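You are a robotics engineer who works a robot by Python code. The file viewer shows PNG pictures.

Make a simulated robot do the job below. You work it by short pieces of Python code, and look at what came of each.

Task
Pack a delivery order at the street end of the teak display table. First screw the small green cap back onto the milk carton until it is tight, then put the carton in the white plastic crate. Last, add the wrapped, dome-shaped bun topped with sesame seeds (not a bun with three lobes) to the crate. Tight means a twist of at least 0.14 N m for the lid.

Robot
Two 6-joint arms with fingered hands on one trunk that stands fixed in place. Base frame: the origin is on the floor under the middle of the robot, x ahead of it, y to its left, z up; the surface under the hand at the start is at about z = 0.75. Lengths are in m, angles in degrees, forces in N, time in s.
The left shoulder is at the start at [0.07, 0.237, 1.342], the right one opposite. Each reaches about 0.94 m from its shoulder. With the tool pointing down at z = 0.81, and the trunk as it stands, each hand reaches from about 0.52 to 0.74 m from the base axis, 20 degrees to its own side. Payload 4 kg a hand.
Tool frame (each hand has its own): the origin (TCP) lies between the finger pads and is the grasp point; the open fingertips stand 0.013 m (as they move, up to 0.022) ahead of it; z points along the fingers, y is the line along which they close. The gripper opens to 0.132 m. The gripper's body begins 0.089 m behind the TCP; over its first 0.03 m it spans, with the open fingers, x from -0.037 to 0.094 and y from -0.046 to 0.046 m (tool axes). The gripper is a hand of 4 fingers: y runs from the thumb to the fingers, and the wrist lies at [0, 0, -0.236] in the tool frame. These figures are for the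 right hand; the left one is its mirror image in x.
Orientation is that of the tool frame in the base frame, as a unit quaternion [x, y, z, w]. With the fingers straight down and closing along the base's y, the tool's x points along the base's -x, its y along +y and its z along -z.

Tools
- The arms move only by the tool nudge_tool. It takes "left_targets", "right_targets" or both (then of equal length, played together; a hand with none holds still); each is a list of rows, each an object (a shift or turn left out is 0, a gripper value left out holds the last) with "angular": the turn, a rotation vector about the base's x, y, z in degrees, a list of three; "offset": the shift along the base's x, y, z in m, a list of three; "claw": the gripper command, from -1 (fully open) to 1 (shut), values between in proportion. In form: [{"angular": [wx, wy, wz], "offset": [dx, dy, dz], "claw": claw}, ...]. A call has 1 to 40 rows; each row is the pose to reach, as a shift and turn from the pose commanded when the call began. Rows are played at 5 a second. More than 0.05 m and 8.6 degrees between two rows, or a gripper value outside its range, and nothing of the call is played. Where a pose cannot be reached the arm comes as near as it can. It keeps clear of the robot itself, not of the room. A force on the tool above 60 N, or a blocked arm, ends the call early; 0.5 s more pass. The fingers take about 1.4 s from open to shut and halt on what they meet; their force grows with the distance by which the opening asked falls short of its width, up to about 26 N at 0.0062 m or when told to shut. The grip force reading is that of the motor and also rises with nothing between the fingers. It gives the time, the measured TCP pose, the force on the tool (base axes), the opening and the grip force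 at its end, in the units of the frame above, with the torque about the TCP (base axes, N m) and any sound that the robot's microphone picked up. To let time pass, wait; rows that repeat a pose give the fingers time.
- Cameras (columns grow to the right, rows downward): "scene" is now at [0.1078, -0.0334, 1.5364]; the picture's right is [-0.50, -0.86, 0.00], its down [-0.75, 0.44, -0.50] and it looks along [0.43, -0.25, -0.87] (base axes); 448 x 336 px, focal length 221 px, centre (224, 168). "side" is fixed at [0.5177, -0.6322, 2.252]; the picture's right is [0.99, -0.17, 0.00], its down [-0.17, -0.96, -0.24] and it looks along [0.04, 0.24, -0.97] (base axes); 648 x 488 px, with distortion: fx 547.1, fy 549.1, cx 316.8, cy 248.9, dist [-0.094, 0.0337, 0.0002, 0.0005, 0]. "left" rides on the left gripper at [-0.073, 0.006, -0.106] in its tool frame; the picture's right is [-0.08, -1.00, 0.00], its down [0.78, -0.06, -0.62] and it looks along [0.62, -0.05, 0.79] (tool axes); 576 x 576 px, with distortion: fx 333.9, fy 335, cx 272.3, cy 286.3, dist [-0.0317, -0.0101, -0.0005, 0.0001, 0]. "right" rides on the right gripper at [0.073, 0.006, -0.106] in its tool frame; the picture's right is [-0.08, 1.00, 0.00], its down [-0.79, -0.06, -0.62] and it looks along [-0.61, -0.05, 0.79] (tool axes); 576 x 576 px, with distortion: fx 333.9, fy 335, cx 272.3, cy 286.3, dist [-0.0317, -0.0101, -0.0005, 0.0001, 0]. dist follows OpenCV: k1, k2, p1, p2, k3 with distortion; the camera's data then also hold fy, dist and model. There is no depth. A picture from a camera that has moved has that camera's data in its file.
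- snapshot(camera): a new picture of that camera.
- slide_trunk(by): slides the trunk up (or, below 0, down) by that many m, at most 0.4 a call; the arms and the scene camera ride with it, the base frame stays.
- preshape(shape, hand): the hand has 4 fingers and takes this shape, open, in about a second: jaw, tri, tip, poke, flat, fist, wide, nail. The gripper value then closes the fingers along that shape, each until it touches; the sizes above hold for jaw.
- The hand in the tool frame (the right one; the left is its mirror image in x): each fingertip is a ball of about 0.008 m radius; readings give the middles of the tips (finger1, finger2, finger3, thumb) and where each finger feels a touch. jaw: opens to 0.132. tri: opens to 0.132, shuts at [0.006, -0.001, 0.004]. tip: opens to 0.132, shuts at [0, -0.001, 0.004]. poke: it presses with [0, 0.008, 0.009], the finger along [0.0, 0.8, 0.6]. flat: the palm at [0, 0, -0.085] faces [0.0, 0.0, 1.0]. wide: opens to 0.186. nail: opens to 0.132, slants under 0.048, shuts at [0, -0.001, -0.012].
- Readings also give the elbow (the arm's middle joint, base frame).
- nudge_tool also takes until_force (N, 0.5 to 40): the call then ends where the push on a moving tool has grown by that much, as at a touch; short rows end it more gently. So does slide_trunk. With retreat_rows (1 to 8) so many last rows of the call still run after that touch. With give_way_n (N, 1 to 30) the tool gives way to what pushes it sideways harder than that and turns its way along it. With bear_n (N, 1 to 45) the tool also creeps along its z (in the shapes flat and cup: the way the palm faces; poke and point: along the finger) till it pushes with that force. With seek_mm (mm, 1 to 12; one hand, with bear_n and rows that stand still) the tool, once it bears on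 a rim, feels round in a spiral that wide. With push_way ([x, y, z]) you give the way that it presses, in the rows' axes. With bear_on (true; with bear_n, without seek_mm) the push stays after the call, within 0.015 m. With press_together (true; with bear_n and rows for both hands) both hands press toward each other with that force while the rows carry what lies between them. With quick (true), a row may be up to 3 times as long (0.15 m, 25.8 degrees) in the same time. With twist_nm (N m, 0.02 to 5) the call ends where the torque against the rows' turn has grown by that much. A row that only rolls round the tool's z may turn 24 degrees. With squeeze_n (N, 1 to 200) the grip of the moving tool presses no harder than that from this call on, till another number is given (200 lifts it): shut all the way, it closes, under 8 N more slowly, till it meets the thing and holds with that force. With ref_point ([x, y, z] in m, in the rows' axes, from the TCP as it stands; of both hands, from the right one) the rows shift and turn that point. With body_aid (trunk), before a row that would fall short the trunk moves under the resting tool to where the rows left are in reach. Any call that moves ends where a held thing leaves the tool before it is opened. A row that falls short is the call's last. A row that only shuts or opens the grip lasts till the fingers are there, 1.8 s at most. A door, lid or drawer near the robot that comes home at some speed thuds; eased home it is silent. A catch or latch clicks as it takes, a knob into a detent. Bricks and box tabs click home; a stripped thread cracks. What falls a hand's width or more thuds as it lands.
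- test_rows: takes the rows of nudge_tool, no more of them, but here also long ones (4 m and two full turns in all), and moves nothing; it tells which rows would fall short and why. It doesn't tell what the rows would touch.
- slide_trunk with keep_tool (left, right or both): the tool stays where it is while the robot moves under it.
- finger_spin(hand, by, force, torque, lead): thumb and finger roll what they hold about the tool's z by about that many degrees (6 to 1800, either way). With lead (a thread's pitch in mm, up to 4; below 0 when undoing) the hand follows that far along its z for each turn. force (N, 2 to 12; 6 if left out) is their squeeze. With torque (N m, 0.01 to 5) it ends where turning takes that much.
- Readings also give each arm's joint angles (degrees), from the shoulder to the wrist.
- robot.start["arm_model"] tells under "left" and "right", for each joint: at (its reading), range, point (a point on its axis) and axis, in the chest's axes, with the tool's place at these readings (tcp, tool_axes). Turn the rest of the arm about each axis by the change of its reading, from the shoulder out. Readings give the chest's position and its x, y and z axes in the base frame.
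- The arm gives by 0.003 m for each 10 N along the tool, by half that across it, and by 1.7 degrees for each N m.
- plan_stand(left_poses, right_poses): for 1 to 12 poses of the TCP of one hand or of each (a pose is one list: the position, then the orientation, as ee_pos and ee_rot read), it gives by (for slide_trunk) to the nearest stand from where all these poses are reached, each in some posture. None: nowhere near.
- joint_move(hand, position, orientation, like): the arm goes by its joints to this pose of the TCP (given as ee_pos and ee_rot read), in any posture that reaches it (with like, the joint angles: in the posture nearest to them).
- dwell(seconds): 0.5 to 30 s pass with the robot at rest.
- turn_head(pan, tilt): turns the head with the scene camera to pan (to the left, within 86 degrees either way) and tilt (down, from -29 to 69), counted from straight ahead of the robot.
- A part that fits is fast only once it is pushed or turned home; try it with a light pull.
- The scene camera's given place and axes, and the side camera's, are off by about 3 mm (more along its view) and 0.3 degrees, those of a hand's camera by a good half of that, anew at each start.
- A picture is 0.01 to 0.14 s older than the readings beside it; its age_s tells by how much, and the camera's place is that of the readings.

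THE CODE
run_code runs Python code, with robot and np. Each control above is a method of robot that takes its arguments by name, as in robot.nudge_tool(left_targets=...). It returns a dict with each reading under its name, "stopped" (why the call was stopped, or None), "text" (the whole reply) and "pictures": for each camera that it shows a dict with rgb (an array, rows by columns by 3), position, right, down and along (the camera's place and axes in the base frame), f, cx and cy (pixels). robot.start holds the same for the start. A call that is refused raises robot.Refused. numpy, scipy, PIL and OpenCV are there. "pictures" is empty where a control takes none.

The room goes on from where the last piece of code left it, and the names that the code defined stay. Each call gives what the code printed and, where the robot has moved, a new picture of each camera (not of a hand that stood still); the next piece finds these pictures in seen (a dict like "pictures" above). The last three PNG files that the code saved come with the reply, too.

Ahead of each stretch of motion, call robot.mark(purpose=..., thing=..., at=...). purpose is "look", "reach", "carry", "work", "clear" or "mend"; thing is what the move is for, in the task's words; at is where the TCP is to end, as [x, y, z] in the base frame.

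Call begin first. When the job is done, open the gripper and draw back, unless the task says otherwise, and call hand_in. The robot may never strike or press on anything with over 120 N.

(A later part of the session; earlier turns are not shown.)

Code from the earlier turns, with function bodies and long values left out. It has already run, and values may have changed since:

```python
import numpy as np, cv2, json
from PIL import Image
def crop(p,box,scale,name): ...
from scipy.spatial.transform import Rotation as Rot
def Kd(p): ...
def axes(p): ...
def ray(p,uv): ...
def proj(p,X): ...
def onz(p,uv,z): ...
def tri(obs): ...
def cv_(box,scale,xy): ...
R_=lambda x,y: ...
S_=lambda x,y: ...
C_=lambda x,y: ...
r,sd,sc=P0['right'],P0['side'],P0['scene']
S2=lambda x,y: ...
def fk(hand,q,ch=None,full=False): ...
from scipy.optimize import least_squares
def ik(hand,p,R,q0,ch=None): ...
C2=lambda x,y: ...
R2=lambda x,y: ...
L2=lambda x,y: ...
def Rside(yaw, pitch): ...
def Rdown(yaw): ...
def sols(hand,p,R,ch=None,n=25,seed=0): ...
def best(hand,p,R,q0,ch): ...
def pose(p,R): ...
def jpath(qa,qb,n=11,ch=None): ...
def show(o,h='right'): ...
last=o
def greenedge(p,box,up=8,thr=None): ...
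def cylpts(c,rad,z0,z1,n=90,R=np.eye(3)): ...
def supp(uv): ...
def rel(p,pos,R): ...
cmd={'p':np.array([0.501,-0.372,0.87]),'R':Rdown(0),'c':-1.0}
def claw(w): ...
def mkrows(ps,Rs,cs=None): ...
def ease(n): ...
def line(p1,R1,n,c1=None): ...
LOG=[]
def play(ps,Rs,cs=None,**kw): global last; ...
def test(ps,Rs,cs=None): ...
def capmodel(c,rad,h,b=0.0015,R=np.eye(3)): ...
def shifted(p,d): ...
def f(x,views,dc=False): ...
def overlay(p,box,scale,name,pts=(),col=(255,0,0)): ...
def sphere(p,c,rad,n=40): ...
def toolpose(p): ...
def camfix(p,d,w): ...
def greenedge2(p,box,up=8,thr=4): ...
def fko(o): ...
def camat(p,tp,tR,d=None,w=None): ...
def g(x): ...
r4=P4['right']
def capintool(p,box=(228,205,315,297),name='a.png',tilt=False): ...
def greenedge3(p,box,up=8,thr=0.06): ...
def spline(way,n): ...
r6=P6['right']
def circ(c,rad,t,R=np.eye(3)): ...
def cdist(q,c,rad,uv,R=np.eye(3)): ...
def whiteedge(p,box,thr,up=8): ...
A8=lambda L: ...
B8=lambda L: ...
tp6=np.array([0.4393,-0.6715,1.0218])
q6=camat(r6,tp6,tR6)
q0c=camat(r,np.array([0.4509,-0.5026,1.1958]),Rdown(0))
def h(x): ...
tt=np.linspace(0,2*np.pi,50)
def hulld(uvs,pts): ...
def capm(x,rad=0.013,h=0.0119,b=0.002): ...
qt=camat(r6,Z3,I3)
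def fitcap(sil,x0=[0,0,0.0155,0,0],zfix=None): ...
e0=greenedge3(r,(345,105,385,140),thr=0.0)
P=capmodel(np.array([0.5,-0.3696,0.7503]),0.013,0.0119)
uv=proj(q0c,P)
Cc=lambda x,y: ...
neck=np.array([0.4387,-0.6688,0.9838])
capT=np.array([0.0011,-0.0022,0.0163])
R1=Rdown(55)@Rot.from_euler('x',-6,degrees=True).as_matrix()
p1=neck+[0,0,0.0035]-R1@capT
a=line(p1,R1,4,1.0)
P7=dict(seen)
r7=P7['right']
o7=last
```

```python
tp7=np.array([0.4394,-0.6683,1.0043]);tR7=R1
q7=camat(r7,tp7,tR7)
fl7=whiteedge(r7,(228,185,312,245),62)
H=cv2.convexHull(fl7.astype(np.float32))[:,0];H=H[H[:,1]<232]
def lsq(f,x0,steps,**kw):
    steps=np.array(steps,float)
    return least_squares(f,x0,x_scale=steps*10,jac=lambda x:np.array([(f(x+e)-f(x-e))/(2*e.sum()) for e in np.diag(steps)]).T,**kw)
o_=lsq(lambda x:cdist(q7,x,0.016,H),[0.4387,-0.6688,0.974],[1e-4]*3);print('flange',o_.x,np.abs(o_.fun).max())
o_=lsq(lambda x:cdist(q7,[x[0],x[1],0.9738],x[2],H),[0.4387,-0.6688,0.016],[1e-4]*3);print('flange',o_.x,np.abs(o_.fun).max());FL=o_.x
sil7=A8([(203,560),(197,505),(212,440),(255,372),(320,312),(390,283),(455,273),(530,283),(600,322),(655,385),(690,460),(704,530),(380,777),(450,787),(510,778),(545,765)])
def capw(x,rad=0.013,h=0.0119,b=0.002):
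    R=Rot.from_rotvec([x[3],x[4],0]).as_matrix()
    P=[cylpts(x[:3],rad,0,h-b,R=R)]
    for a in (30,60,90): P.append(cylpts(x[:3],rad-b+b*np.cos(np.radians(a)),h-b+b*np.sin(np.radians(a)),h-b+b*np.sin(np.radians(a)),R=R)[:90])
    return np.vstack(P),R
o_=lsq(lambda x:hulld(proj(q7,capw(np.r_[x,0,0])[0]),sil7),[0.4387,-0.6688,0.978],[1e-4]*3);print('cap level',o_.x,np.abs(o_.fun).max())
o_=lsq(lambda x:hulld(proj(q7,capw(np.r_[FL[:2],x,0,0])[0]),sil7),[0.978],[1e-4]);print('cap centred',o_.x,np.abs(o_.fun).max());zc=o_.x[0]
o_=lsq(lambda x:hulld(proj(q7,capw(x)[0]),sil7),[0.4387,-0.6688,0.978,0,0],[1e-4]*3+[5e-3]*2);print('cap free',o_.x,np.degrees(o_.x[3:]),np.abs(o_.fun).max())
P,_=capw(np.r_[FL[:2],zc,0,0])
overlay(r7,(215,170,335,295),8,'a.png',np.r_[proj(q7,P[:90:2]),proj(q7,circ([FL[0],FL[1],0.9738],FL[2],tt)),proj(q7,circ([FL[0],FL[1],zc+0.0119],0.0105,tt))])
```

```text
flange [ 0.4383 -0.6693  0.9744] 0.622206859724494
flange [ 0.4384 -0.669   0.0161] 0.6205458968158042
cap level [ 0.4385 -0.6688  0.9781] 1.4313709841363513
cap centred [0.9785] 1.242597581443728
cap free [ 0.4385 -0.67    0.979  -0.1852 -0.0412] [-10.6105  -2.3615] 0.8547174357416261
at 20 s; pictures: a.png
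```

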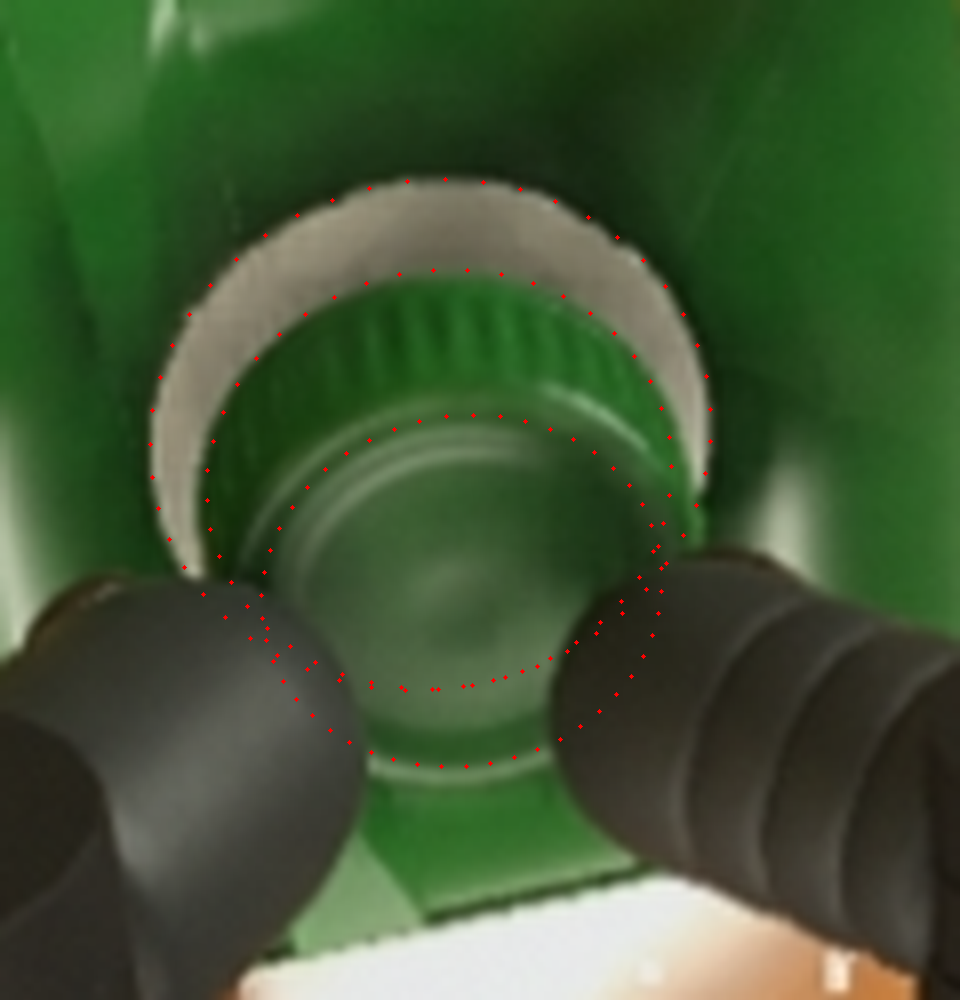

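```python
cmd['p']=tp7.copy();cmd['R']=Rdown(55)@Rot.from_euler('x',-5.9,degrees=True).as_matrix();cmd['c']=claw(0.0084)
pg=np.array([0.4373,-0.6688,0.9905])
ang=[-5,-2.5,-0.6,0,0,0]
Rs=[Rdown(55)@Rot.from_euler('x',a,degrees=True).as_matrix() for a in ang]
ps=[np.r_[pg[:2]+(tp7[:2]-pg[:2])*w,z] for w,z in zip([.85,.4,.1,0,0,0],[1.006,1.006,1.003,0.998,0.993,0.9905])]
cs=[claw(0.03)]+[claw(0.041)]*5
robot.mark(purpose='mend',thing='small green cap',at=[float(a) for a in pg])
o=play(ps,Rs,cs)
```

```text
clock: 21.7
right_ee_pos: [0.4378, -0.6674, 0.9892]
right_ee_rot: [-0.462, 0.887, 0.001, -0.002]
right_force: [0.2, -1.2, -0.5]
right_torque: [0.01, -0.03, -0.01]
right_finger_gap: 0.0407
right_grip_force: 0.1
right_shape: tip
right_fingertips: [[0.0229, 0.1028, -0.0122], [-0.0007, 0.0274, 0.0051], [-0.0237, 0.1034, -0.0115], [0.0006, -0.0299, 0.0041]]
right_joint angles: [3.2, 72.4, 0.0, 79.3, 72.1, -90.1, -155.2]
right_elbow: [0.1062, -0.5786, 1.2373]
right joints allow a turn about the tool's z of: [320.0, -10.0]
trunk travel left (down, up): [-0.825, 0.115]
chest position: [-0.0, -0.0004, 1.3424]
at 22 s; pictures: scene, right, side
```

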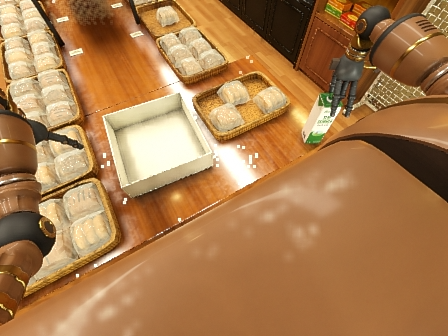

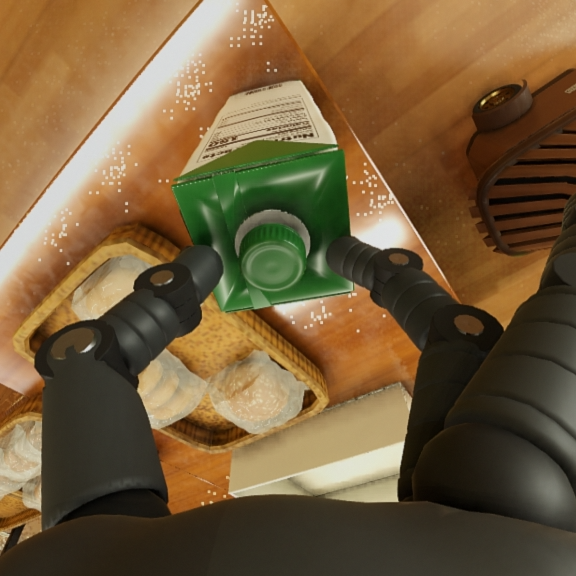

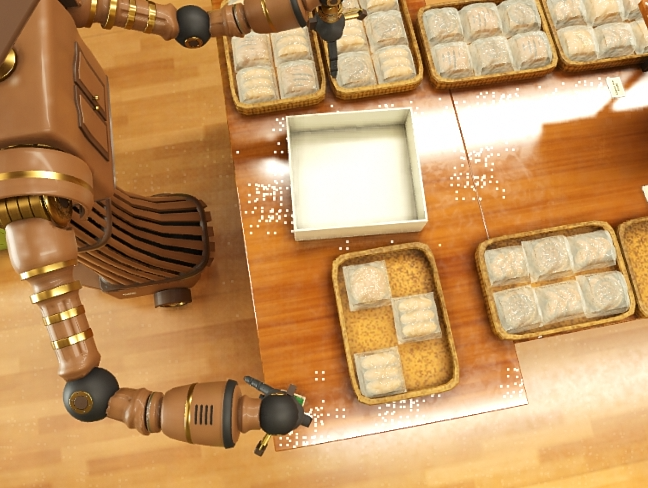

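```python
P8=dict(seen);r8=P8['right'];o8=last
print(fko(o8)[0],toolpose(r8)[0],cmd['p'])
def flange_tool(p,box=(228,198,318,262),thr=62,ymax=246,rad=0.016):
    fl=whiteedge(p,box,thr);H=cv2.convexHull(fl.astype(np.float32))[:,0];H=H[H[:,1]<ymax]
    o_=lsq(lambda x:cdist(qt,x,rad,H),[0,0,0.016],[1e-4]*3);return o_.x,np.abs(o_.fun).max()
fx,e=flange_tool(r8);print(fx,e)
x=np.r_[fx[:2],fx[2]-0.0045,0,0]
P,Rc=capm(x)
overlay(r8,(195,180,355,310),7,'a.png',np.r_[proj(qt,P[:90:3]),proj(qt,circ(fx,0.016,tt)),proj(qt,circ(x[:3]+Rc@[0,0,0.0119],0.0105,tt,Rc))])
```

```text
[ 0.4372 -0.6683  0.99  ] [ 0.4367 -0.6692  0.989 ] [ 0.4373 -0.6688  0.9905]
[-0.0001 -0.0013  0.0163] 0.41714575769903317
at 22 s; pictures: a.png
```

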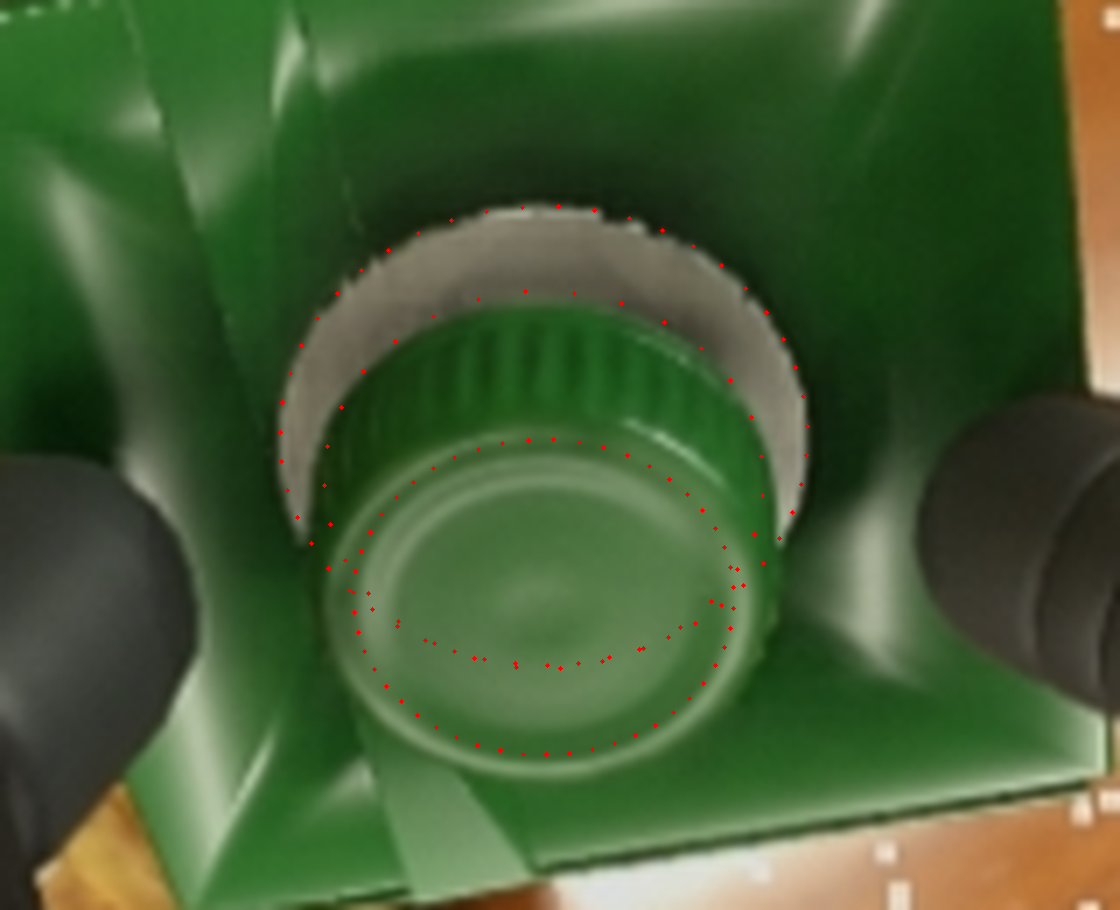

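```python
pg=np.array([0.4373,-0.6688,0.9913])
robot.mark(purpose='work',thing='small green cap',at=[float(a) for a in pg])
o=play([pg,pg],[Rdown(55)]*2,[claw(0.034),1.0],squeeze_n=12)
```

```text
clock: 23.8
right_ee_pos: [0.4382, -0.669, 0.99]
right_ee_rot: [-0.462, 0.887, 0.002, -0.002]
right_force: [-0.4, 1.2, 0.0]
right_torque: [0.03, 0.04, 0.04]
right_finger_gap: 0.0224
right_grip_force: 11.5
right_shape: tip
right_fingertips: [[0.0232, 0.0886, -0.0025], [-0.0008, 0.0179, 0.0058], [-0.0225, 0.0918, -0.0028], [-0.0004, -0.0211, 0.0023]]
right_touch: [-, [0.0005, 0.013, 0.0048], -, [0.0008, -0.0144, 0.003]]
right_joint angles: [3.4, 72.4, 0.0, 79.3, 72.1, -90.3, -155.2]
right_elbow: [0.1072, -0.5797, 1.235]
right joints allow a turn about the tool's z of: [320.0, -10.0]
trunk travel left (down, up): [-0.825, 0.115]
chest position: [-0.0001, -0.0002, 1.3424]
at 24 s; pictures: scene, right, side
```

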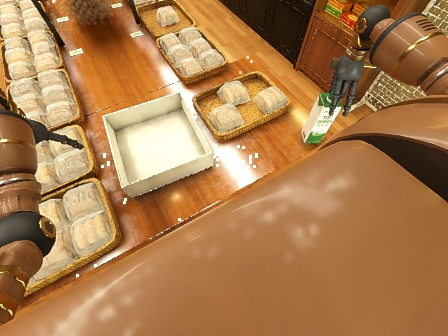

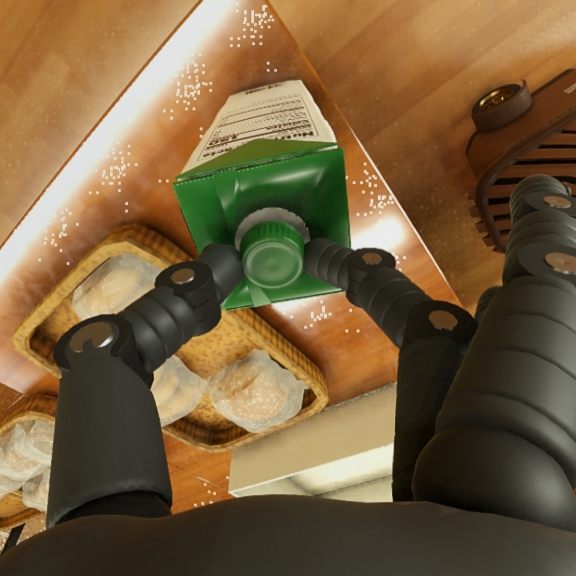

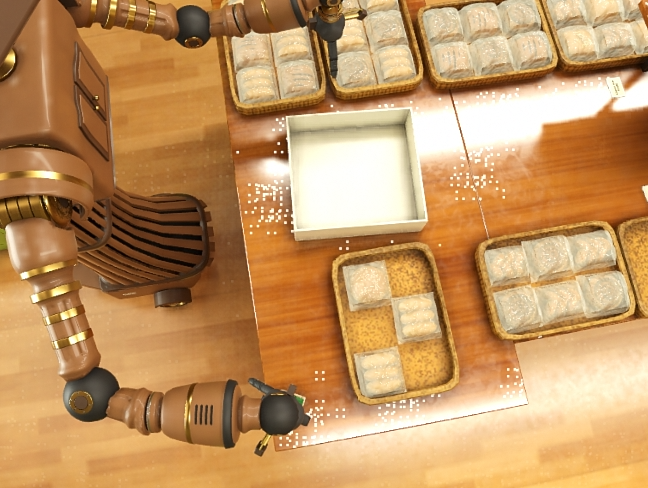

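```python
P9=dict(seen);r9=P9['right']
yaw=55.
def screw(angs,ref=(0.0003,-0.001,0),dz=None,**kw):
    global last
    rows=[{'angular':[0,0,-float(a)],'offset':[0,0,0 if dz is None else float(dz[i])]} for i,a in enumerate(angs)]
    o=robot.nudge_tool(right_targets=rows,ref_point=[float(a) for a in Rdown(yaw)@np.array(ref)],**kw);last=o;LOG.append(o)
    print('\n'.join(x for x in o['text'].split('\n') if not x.startswith(('left_','chest axes','head pan'))))
    p,R=fko(o);print('fk',p,'yaw',np.degrees(np.arctan2(-R[1,0],-R[0,0])))
    return o
robot.mark(purpose='work',thing='small green cap',at=[0.438,-0.669,0.988])
o=screw([6,18,33,48,63,78,93,108,123,138,150],bear_n=3,twist_nm=0.17)
```

```text
clock: 26.5
right_ee_pos: [0.4396, -0.6704, 0.987]
right_ee_rot: [0.739, 0.674, -0.001, 0.0]
right_force: [-1.4, -1.2, 1.8]
right_torque: [-0.01, 0.02, 0.05]
right_finger_gap: 0.0217
right_grip_force: 10.3
right_shape: tip
right_fingertips: [[0.0231, 0.0775, 0.0032], [-0.0005, 0.0176, 0.0054], [-0.0229, 0.0768, 0.0039], [-0.0004, -0.0211, 0.0023]]
right_touch: [-, [0.0012, 0.0131, 0.004], -, [0.0005, -0.0135, 0.0035]]
right_joint angles: [4.1, 71.6, 0.0, 78.6, 71.2, -90.6, -5.5]
right_elbow: [0.1099, -0.5768, 1.2332]
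right joints allow a turn about the tool's z of: [170.0, -160.0]
trunk travel left (down, up): [-0.825, 0.115]
chest position: [-0.0003, -0.0004, 1.3424]
fk [ 0.4381 -0.6702  0.9885] yaw -95.31626974285028
at 26 s; pictures: scene, right, side
```

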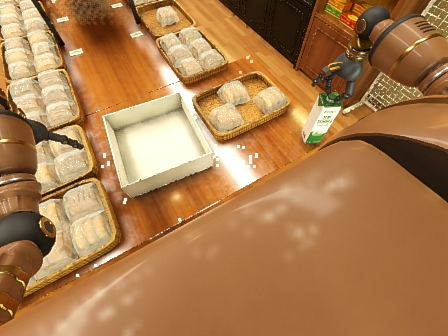

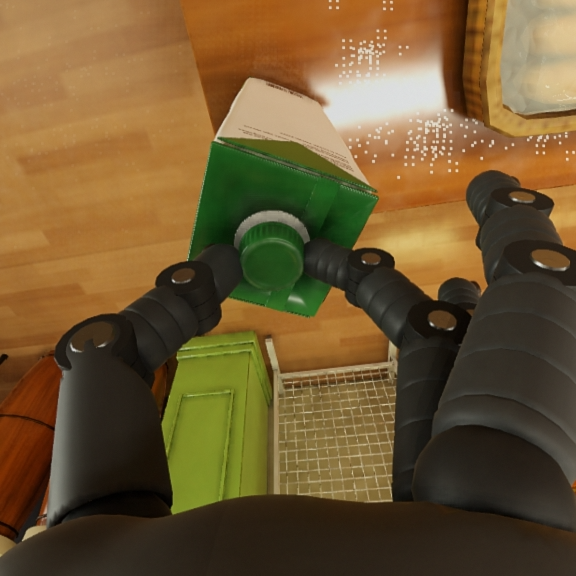

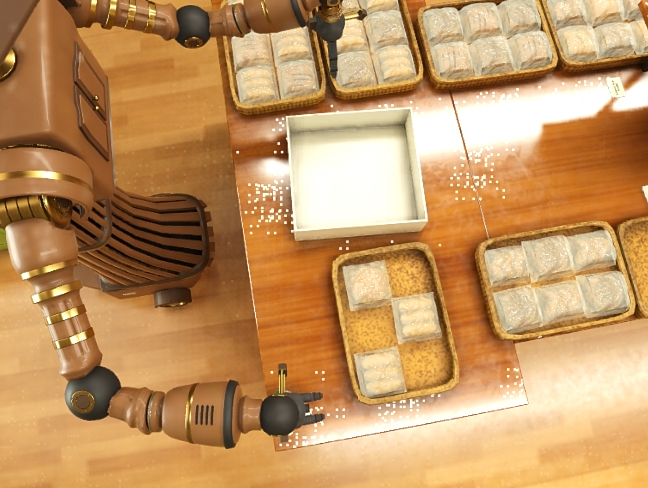

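```python
P10=dict(seen);r10=P10['right'];o10=last;yaw=-95.
ims=[np.array(Image.fromarray(p['rgb']).crop((222,198,322,298)).resize((600,600),Image.LANCZOS)) for p in (r9,r10)]
Image.fromarray(np.hstack(ims)).save('a.png')
print(flange_tool(r9,ymax=240),flange_tool(r10,ymax=240),toolpose(r10)[0])
tp10=np.array([0.4387,-0.6702,0.988]);q10=camat(r10,tp10,Rdown(-95.2))
cyaw=61.5
def cartonpts(c,yw,hw=0.0325,zs=(0.75,0.974)):
    Rz=Rot.from_euler('z',yw,degrees=True).as_matrix();L=np.linspace(-hw,hw,12);out=[]
    for z in zs:
        for a in L:
            for p in ((a,hw),(a,-hw),(hw,a),(-hw,a)): out.append(Rz@np.array([p[0],p[1],0])+[c[0],c[1],z])
    return np.array(out)
overlay(r10,(170,60,400,330),3.6,'b.png',proj(q10,cartonpts([0.4384,-0.669],62.5)))
overlay(r8,(160,60,390,330),3.6,'c.png',proj(camat(r8,np.array([0.4373,-0.6686,0.99]),Rdown(55)),cartonpts([0.4384,-0.669],62.5)))
```

```text
(array([-0.0044, -0.0016,  0.028 ]), np.float64(2.854764781556253)) (array([ 0.0003, -0.0015,  0.0151]), np.float64(0.631037774382569)) [ 0.4392 -0.6692  0.9882]
at 26 s; pictures: a.png, b.png, c.png
```

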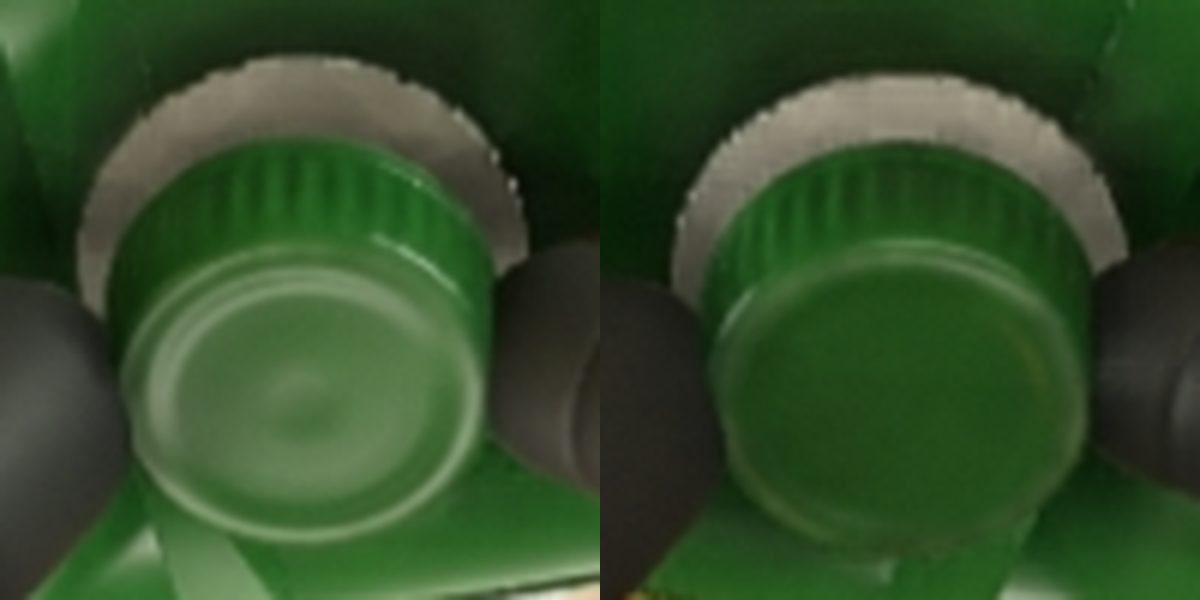

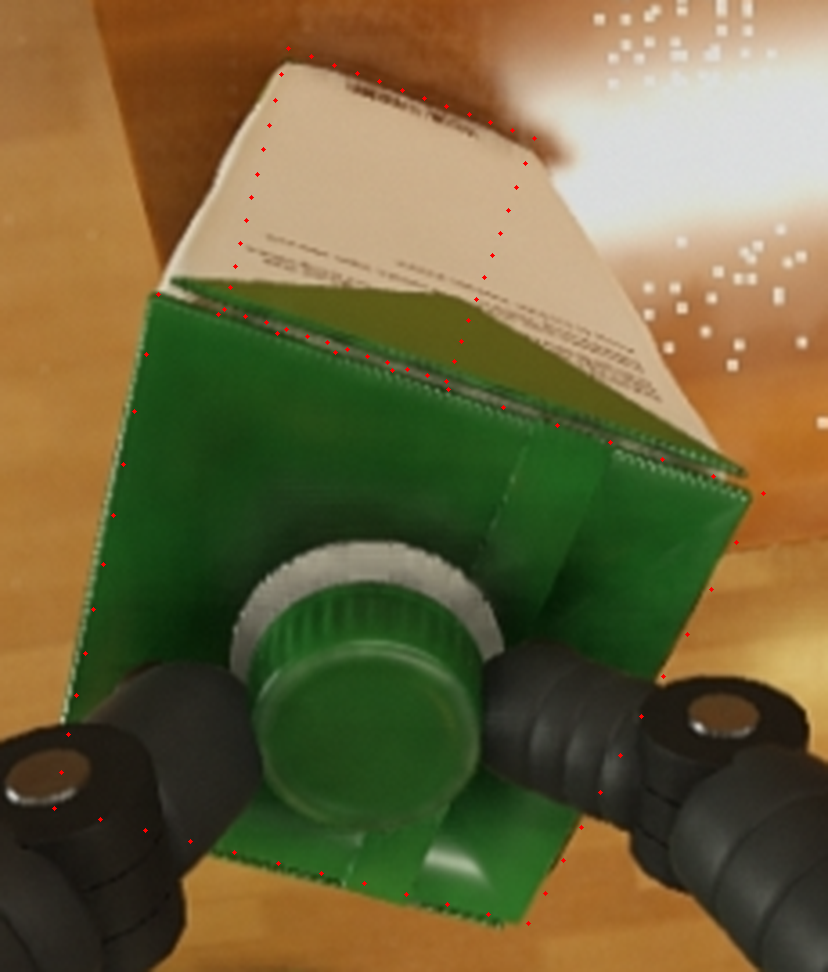

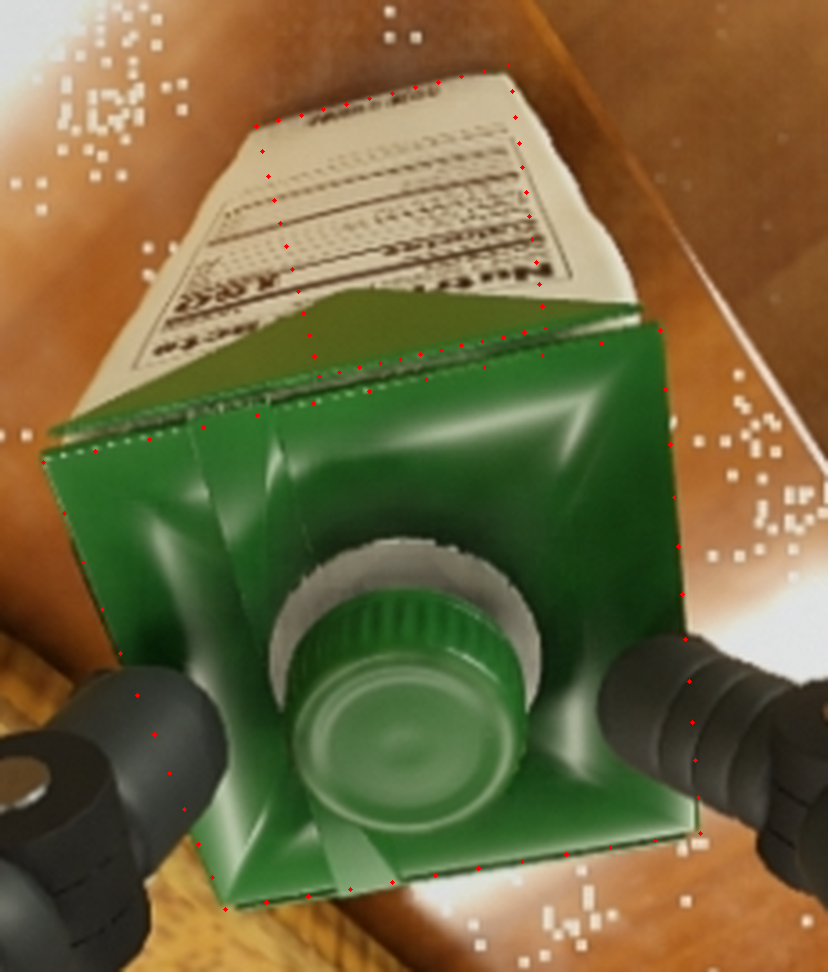

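```python
robot.mark(purpose='work',thing='small green cap',at=[0.438,-0.669,0.986])
o=screw([6,18,30,42,54,66,78,88,98,108,118,128,138,148,158,165],bear_n=3,twist_nm=0.15)
```

```text
clock: 30.8
right_ee_pos: [0.4364, -0.6697, 0.9862]
right_ee_rot: [0.767, -0.641, -0.003, -0.001]
right_force: [0.1, -0.1, 1.3]
right_torque: [-0.07, 0.08, 0.13]
right_finger_gap: 0.0238
right_grip_force: 11.8
right_shape: tip
right_fingertips: [[0.0231, 0.0775, 0.0032], [-0.0005, 0.0176, 0.0054], [-0.0229, 0.0768, 0.0039], [-0.0004, -0.0211, 0.0023]]
right_touch: [-, [-0.0001, 0.0123, 0.0054], -, [0.001, -0.0144, 0.0021]]
right_joint angles: [3.3, 71.8, 0.0, 78.8, 71.8, -90.0, 159.1]
right_elbow: [0.1094, -0.5764, 1.2335]
right joints allow a turn about the tool's z of: [10.0, -330.0]
trunk travel left (down, up): [-0.825, 0.115]
chest position: [-0.0002, -0.0003, 1.3423]
fk [ 0.4365 -0.6682  0.9851] yaw 100.25991796758835
at 31 s; pictures: scene, right, side
```

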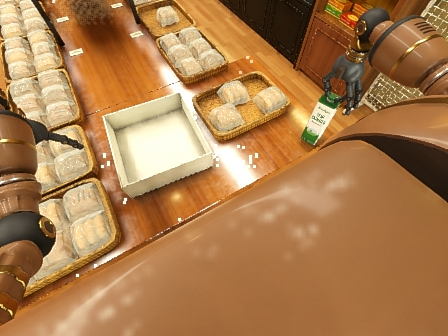

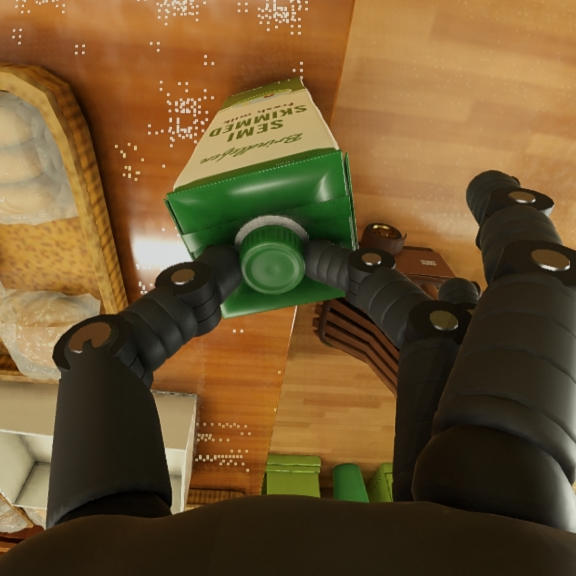

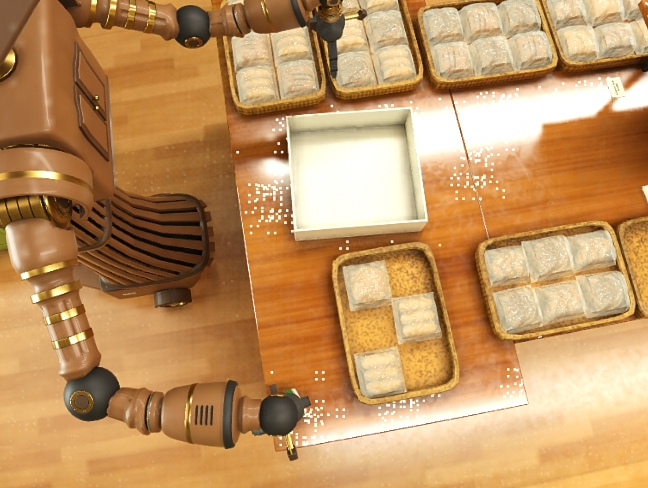

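```python
P11=dict(seen);r11=P11['right'];o11=last;yaw=100.2
print(flange_tool(r11,ymax=238),toolpose(r11)[0])
ims=[np.array(Image.fromarray(p['rgb']).crop((222,198,322,298)).resize((600,600),Image.LANCZOS)) for p in (r10,r11)]
Image.fromarray(np.hstack(ims)).save('a.png')
tp11=np.array([0.4367,-0.6687,0.9855]);q11=camat(r11,tp11,Rdown(yaw))
overlay(r11,(150,60,380,330),3.6,'b.png',proj(q11,cartonpts([0.4384,-0.669],22)))
for u in [(165,196),(342,150)]: print(onz(q11,u,0.974))
```

```text
(array([-0.0027, -0.0019,  0.0171]), np.float64(1.382866823351806)) [ 0.4367 -0.6693  0.9846]
[ 0.48   -0.6878  0.974 ]
[ 0.4181 -0.7106  0.974 ]
at 31 s; pictures: a.png, b.png
```

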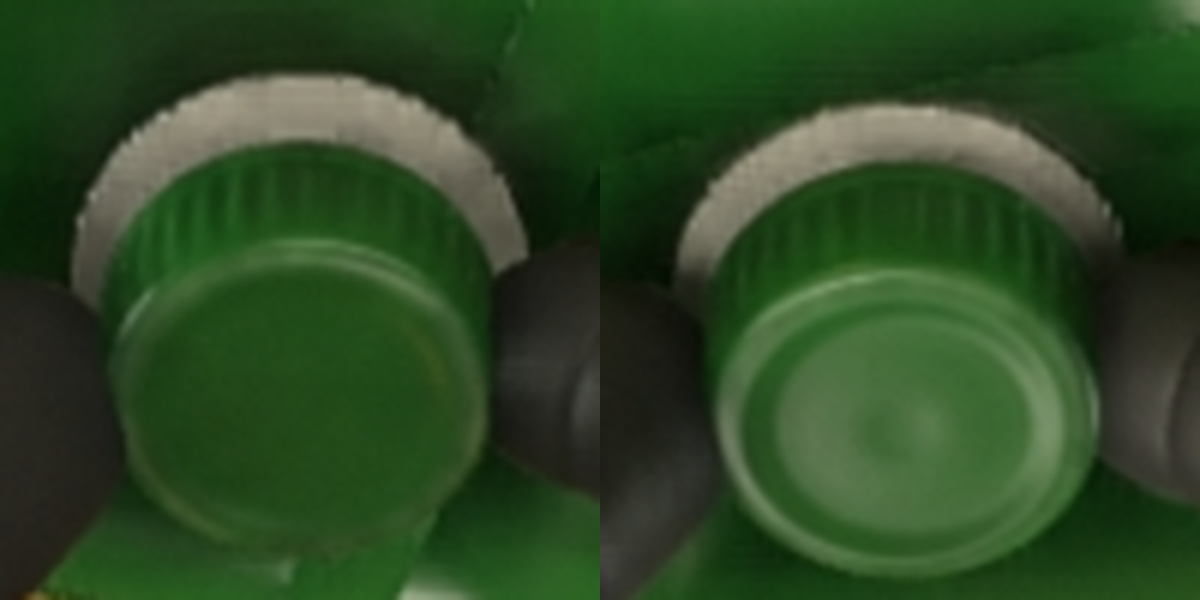

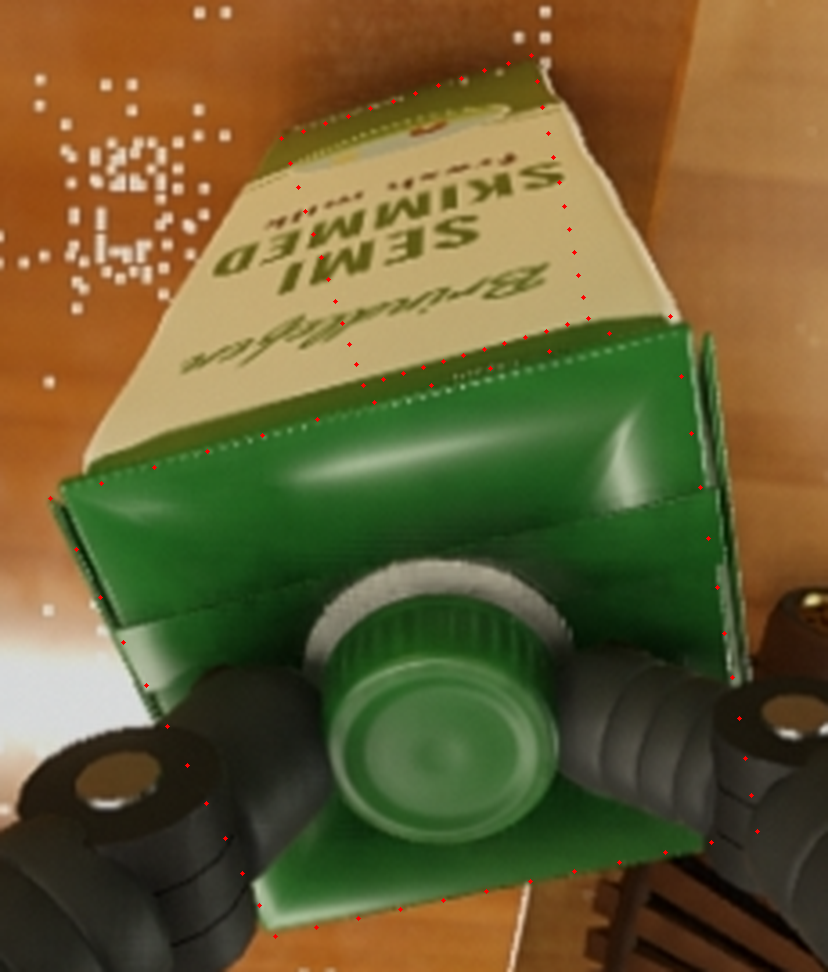

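```python
cmd['p']=np.array([0.4367,-0.6692,0.9849]);cmd['R']=Rdown(100);cmd['c']=1.0
pg=np.array([0.4378,-0.6697,0.9912])
ps=[cmd['p'].copy(),cmd['p']+[0,0,0.002]]+[cmd['p']+(pg-cmd['p'])*w for w in (0.55,0.75,0.9,1,1,1,1)]
yaws=[100,100,106,114,122,130,138,145,150]
robot.mark(purpose='work',thing='small green cap',at=[float(a) for a in pg])
o=play(ps,[Rdown(a) for a in yaws],[claw(0.037)]*9)
yaw=150.
```

```text
clock: 33.8
right_ee_pos: [0.4382, -0.6699, 0.9906]
right_ee_rot: [0.966, -0.259, -0.001, -0.001]
right_force: [0.0, -0.2, -0.3]
right_torque: [-0.01, 0.03, 0.0]
right_finger_gap: 0.0366
right_grip_force: 0.1
right_shape: tip
right_fingertips: [[0.0228, 0.102, -0.0117], [0.0003, 0.0271, 0.0046], [-0.0228, 0.103, -0.0117], [-0.0005, -0.0276, 0.0035]]
right_joint angles: [3.6, 72.2, 0.0, 78.8, 72.0, -90.3, 109.3]
right_elbow: [0.106, -0.5801, 1.2357]
right joints allow a turn about the tool's z of: [60.0, -280.0]
trunk travel left (down, up): [-0.825, 0.115]
chest position: [-0.0001, -0.0003, 1.3424]
at 34 s; pictures: scene, right, side
```

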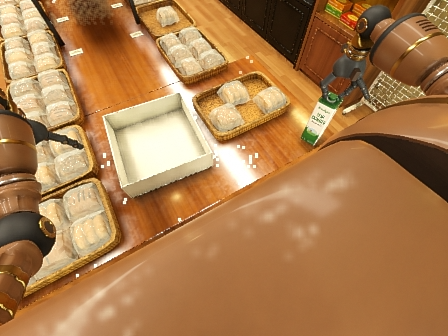

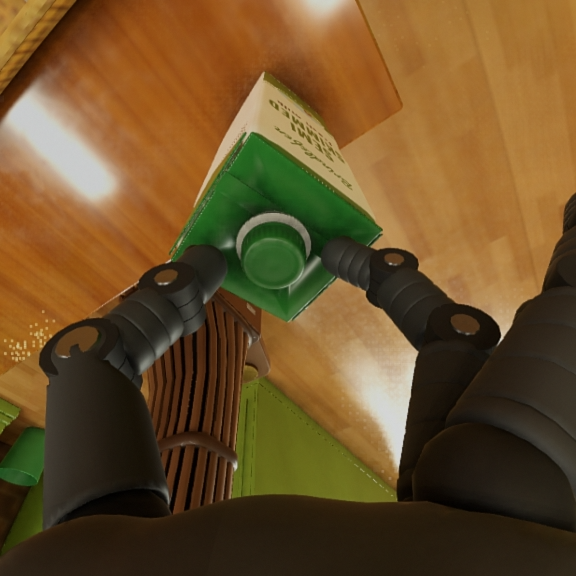

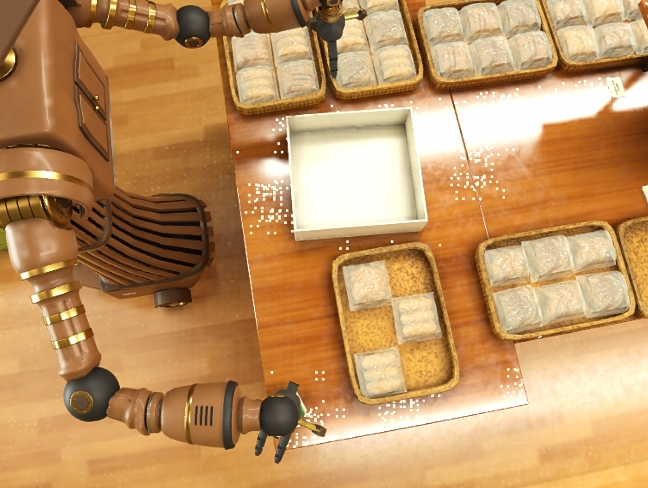

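```python
P12=dict(seen);r12=P12['right'];o12=last
print(fko(o12)[0],toolpose(r12)[0],cmd['p'])
fx,e=flange_tool(r12,ymax=250);print(fx,e)
x=np.r_[fx[:2],fx[2]-0.0022,0,0]
P,Rc=capm(x)
overlay(r12,(195,180,355,310),7,'a.png',np.r_[proj(qt,P[:90:3]),proj(qt,circ(fx,0.016,tt)),proj(qt,circ(x[:3]+Rc@[0,0,0.0119],0.0105,tt,Rc))])
ims=[np.array(Image.fromarray(p['rgb']).crop((222,198,322,298)).resize((400,400),Image.LANCZOS)) for p in (r4,r8,r12)]
Image.fromarray(np.hstack(ims)).save('b.png')
def cartonpose(p,tp,tR,uvs):
    q=camat(p,tp,tR);C=np.array([onz(q,u,0.9735)[:2] for u in uvs]);print(C)
    d=C[1]-C[0];print('yaw',np.degrees(np.arctan2(d[1],d[0]))%90,'len',np.linalg.norm(d))
cartonpose(r12,cmd['p'],cmd['R'],[(251,134),(381,232),(289,320),(173,258)])
```

```text
[ 0.4372 -0.6699  0.9902] [ 0.4396 -0.6702  0.9914] [ 0.4378 -0.6697  0.9912]
[-0.0011 -0.001   0.016 ] 0.579481738931665
[[ 0.4785 -0.6872]
 [ 0.4166 -0.7092]
 [ 0.3957 -0.6498]
 [ 0.4567 -0.6276]]
yaw 19.60900675294272 len 0.06578016919641536
at 34 s; pictures: a.png, b.png
```

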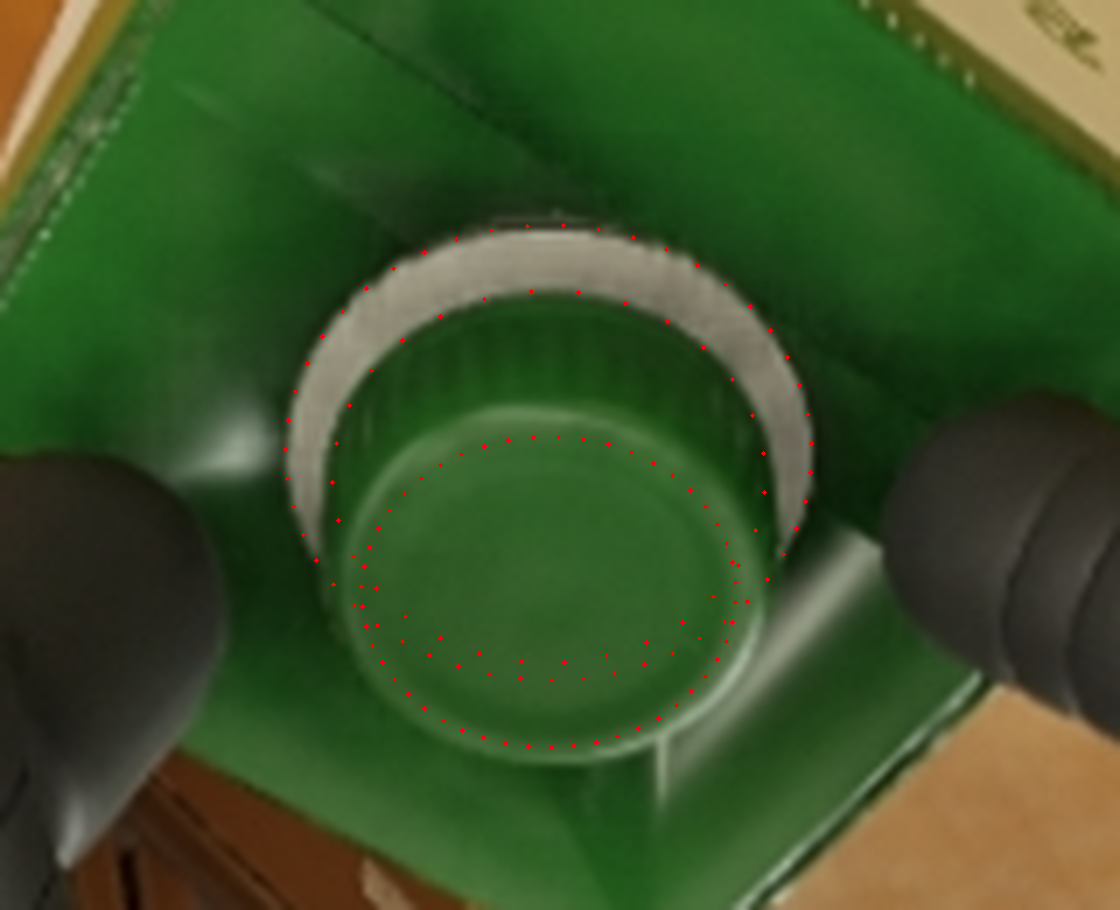

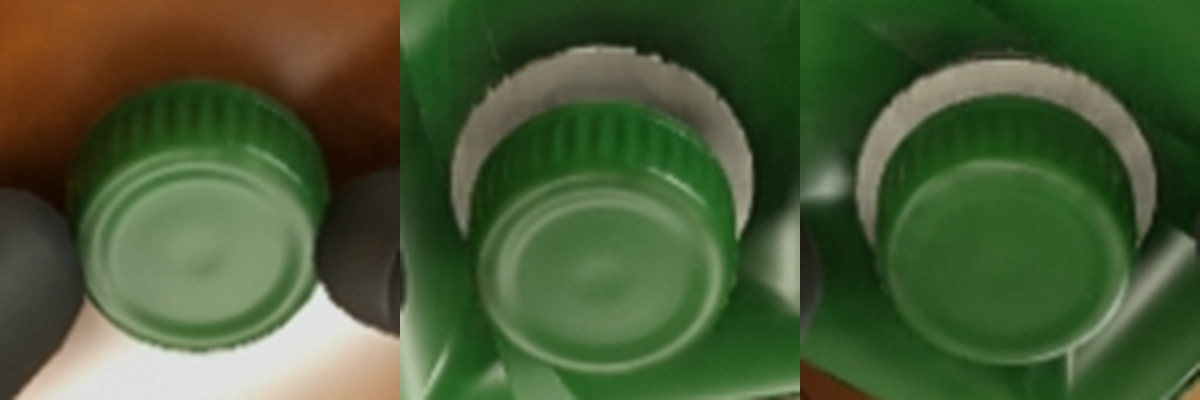

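```python
pg=np.array([0.4369,-0.6692,0.9910])
robot.mark(purpose='work',thing='small green cap',at=[0.437,-0.669,0.989])
o=play([pg,pg],[Rdown(150)]*2,[claw(0.032),1.0],squeeze_n=22)
if o['stopped'] is None and o['right_finger_gap']>0.018:
    o=screw([0,0,0,3,6,9,12,15,18,21,24,27,30],ref=(0,-0.001,0),bear_n=10,twist_nm=0.19)
```

```text
clock: 35.9
right_ee_pos: [0.4373, -0.6694, 0.9896]
right_ee_rot: [0.966, -0.26, -0.001, -0.001]
right_force: [-1.0, 0.4, -0.3]
right_torque: [0.02, -0.02, -0.03]
right_finger_gap: 0.026
right_grip_force: 21.3
right_shape: tip
right_fingertips: [[0.0228, 0.0843, 0.0018], [0.0003, 0.0172, 0.0041], [-0.0232, 0.0817, 0.0016], [-0.0001, -0.0207, 0.0014]]
right_touch: [-, [0.0002, 0.0131, 0.0036], -, [0.0004, -0.0141, 0.003]]
right_joint angles: [2.8, 72.8, 0.0, 79.2, 72.8, -89.7, 109.9]
right_elbow: [0.105, -0.5785, 1.2371]
right joints allow a turn about the tool's z of: [60.0, -280.0]
trunk travel left (down, up): [-0.825, 0.115]
chest position: [-0.0, -0.0007, 1.3423]
clock: 40.7
right_ee_pos: [0.4386, -0.6689, 0.9842]
right_ee_rot: [0.88, -0.476, 0.003, 0.001]
right_force: [-0.2, 1.1, 3.0]
right_torque: [0.04, -0.08, 0.04]
right_finger_gap: 0.026
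right_grip_force: 21.7
right_shape: tip
right_fingertips: [[0.0228, 0.0843, 0.0018], [0.0, 0.0169, 0.0031], [-0.0228, 0.0784, 0.0045], [0.0001, -0.0208, 0.0019]]
right_touch: [-, [0.0014, 0.0126, 0.0017], -, [0.001, -0.0144, 0.0025]]
right_joint angles: [2.7, 72.3, 0.0, 79.2, 71.9, -89.0, 136.5]
right_elbow: [0.1056, -0.5787, 1.233]
right joints allow a turn about the tool's z of: [30.0, -300.0]
trunk travel left (down, up): [-0.825, 0.115]
chest position: [-0.0007, 0.0002, 1.3423]
stopped in row 13 (right hand): the torque grew by the amount asked; the commanded pose is now the measured one
fk [ 0.4374 -0.6693  0.9858] yaw 123.21260446123148
at 41 s; pictures: scene, right, side
```

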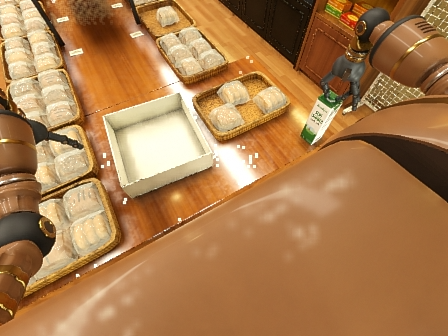

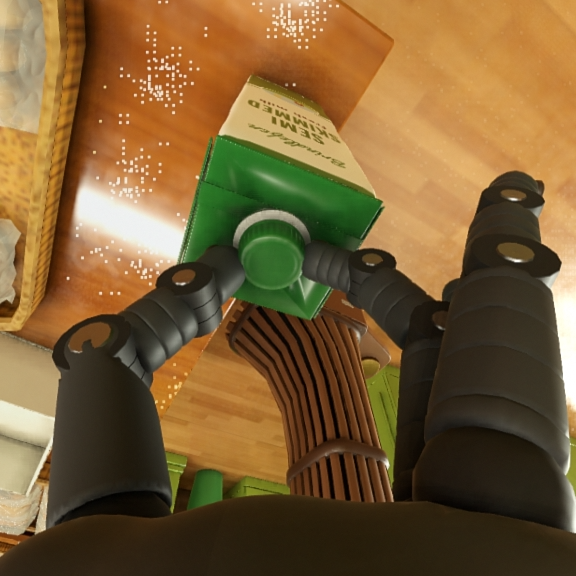

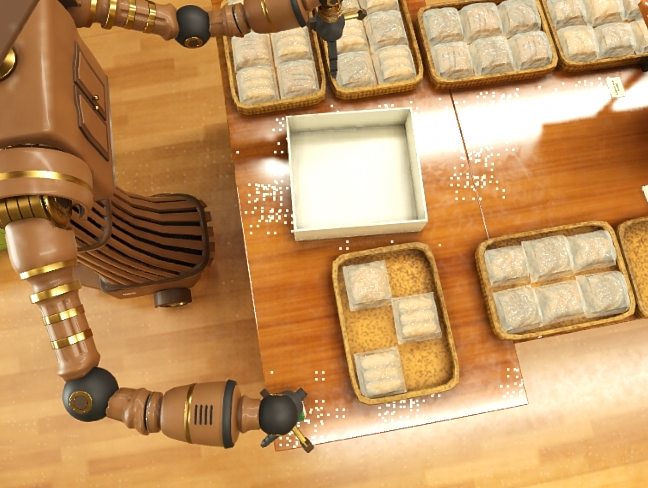

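```python
P13=dict(seen);r13=P13['right'];o13=last;yaw=123.2
print(toolpose(r13)[0],flange_tool(r13,ymax=240))
tp13=np.array([0.4377,-0.6692,0.9852])
cartonpose(r13,tp13,Rdown(yaw),[(217,136),(382,203),(311,318),(181,263)])
overlay(r13,(160,60,400,330),3.6,'a.png',proj(camat(r13,tp13,Rdown(yaw)),cartonpts([0.4372,-0.6685],19.6)))
def enh(p,box,sc,g=2.0):
    im=np.array(Image.fromarray(p['rgb']).crop(box).resize((int((box[2]-box[0])*sc),int((box[3]-box[1])*sc)),Image.LANCZOS)).astype(float)/255
    return (np.clip(im*g,0,1)**0.8*255).astype(np.uint8)
Image.fromarray(np.vstack([enh(p,(190,200,360,295),6) for p in (r11,r13)])).save('b.png')
```

```text
[ 0.4389 -0.6708  0.9852] (array([ 0.0013, -0.0016,  0.0137]), np.float64(0.7996430301270152))
[[ 0.4763 -0.6986]
 [ 0.4122 -0.7066]
 [ 0.4035 -0.6436]
 [ 0.4697 -0.6439]]
yaw 7.126082562172513 len 0.0645922317115955
at 41 s; pictures: a.png, b.png
```

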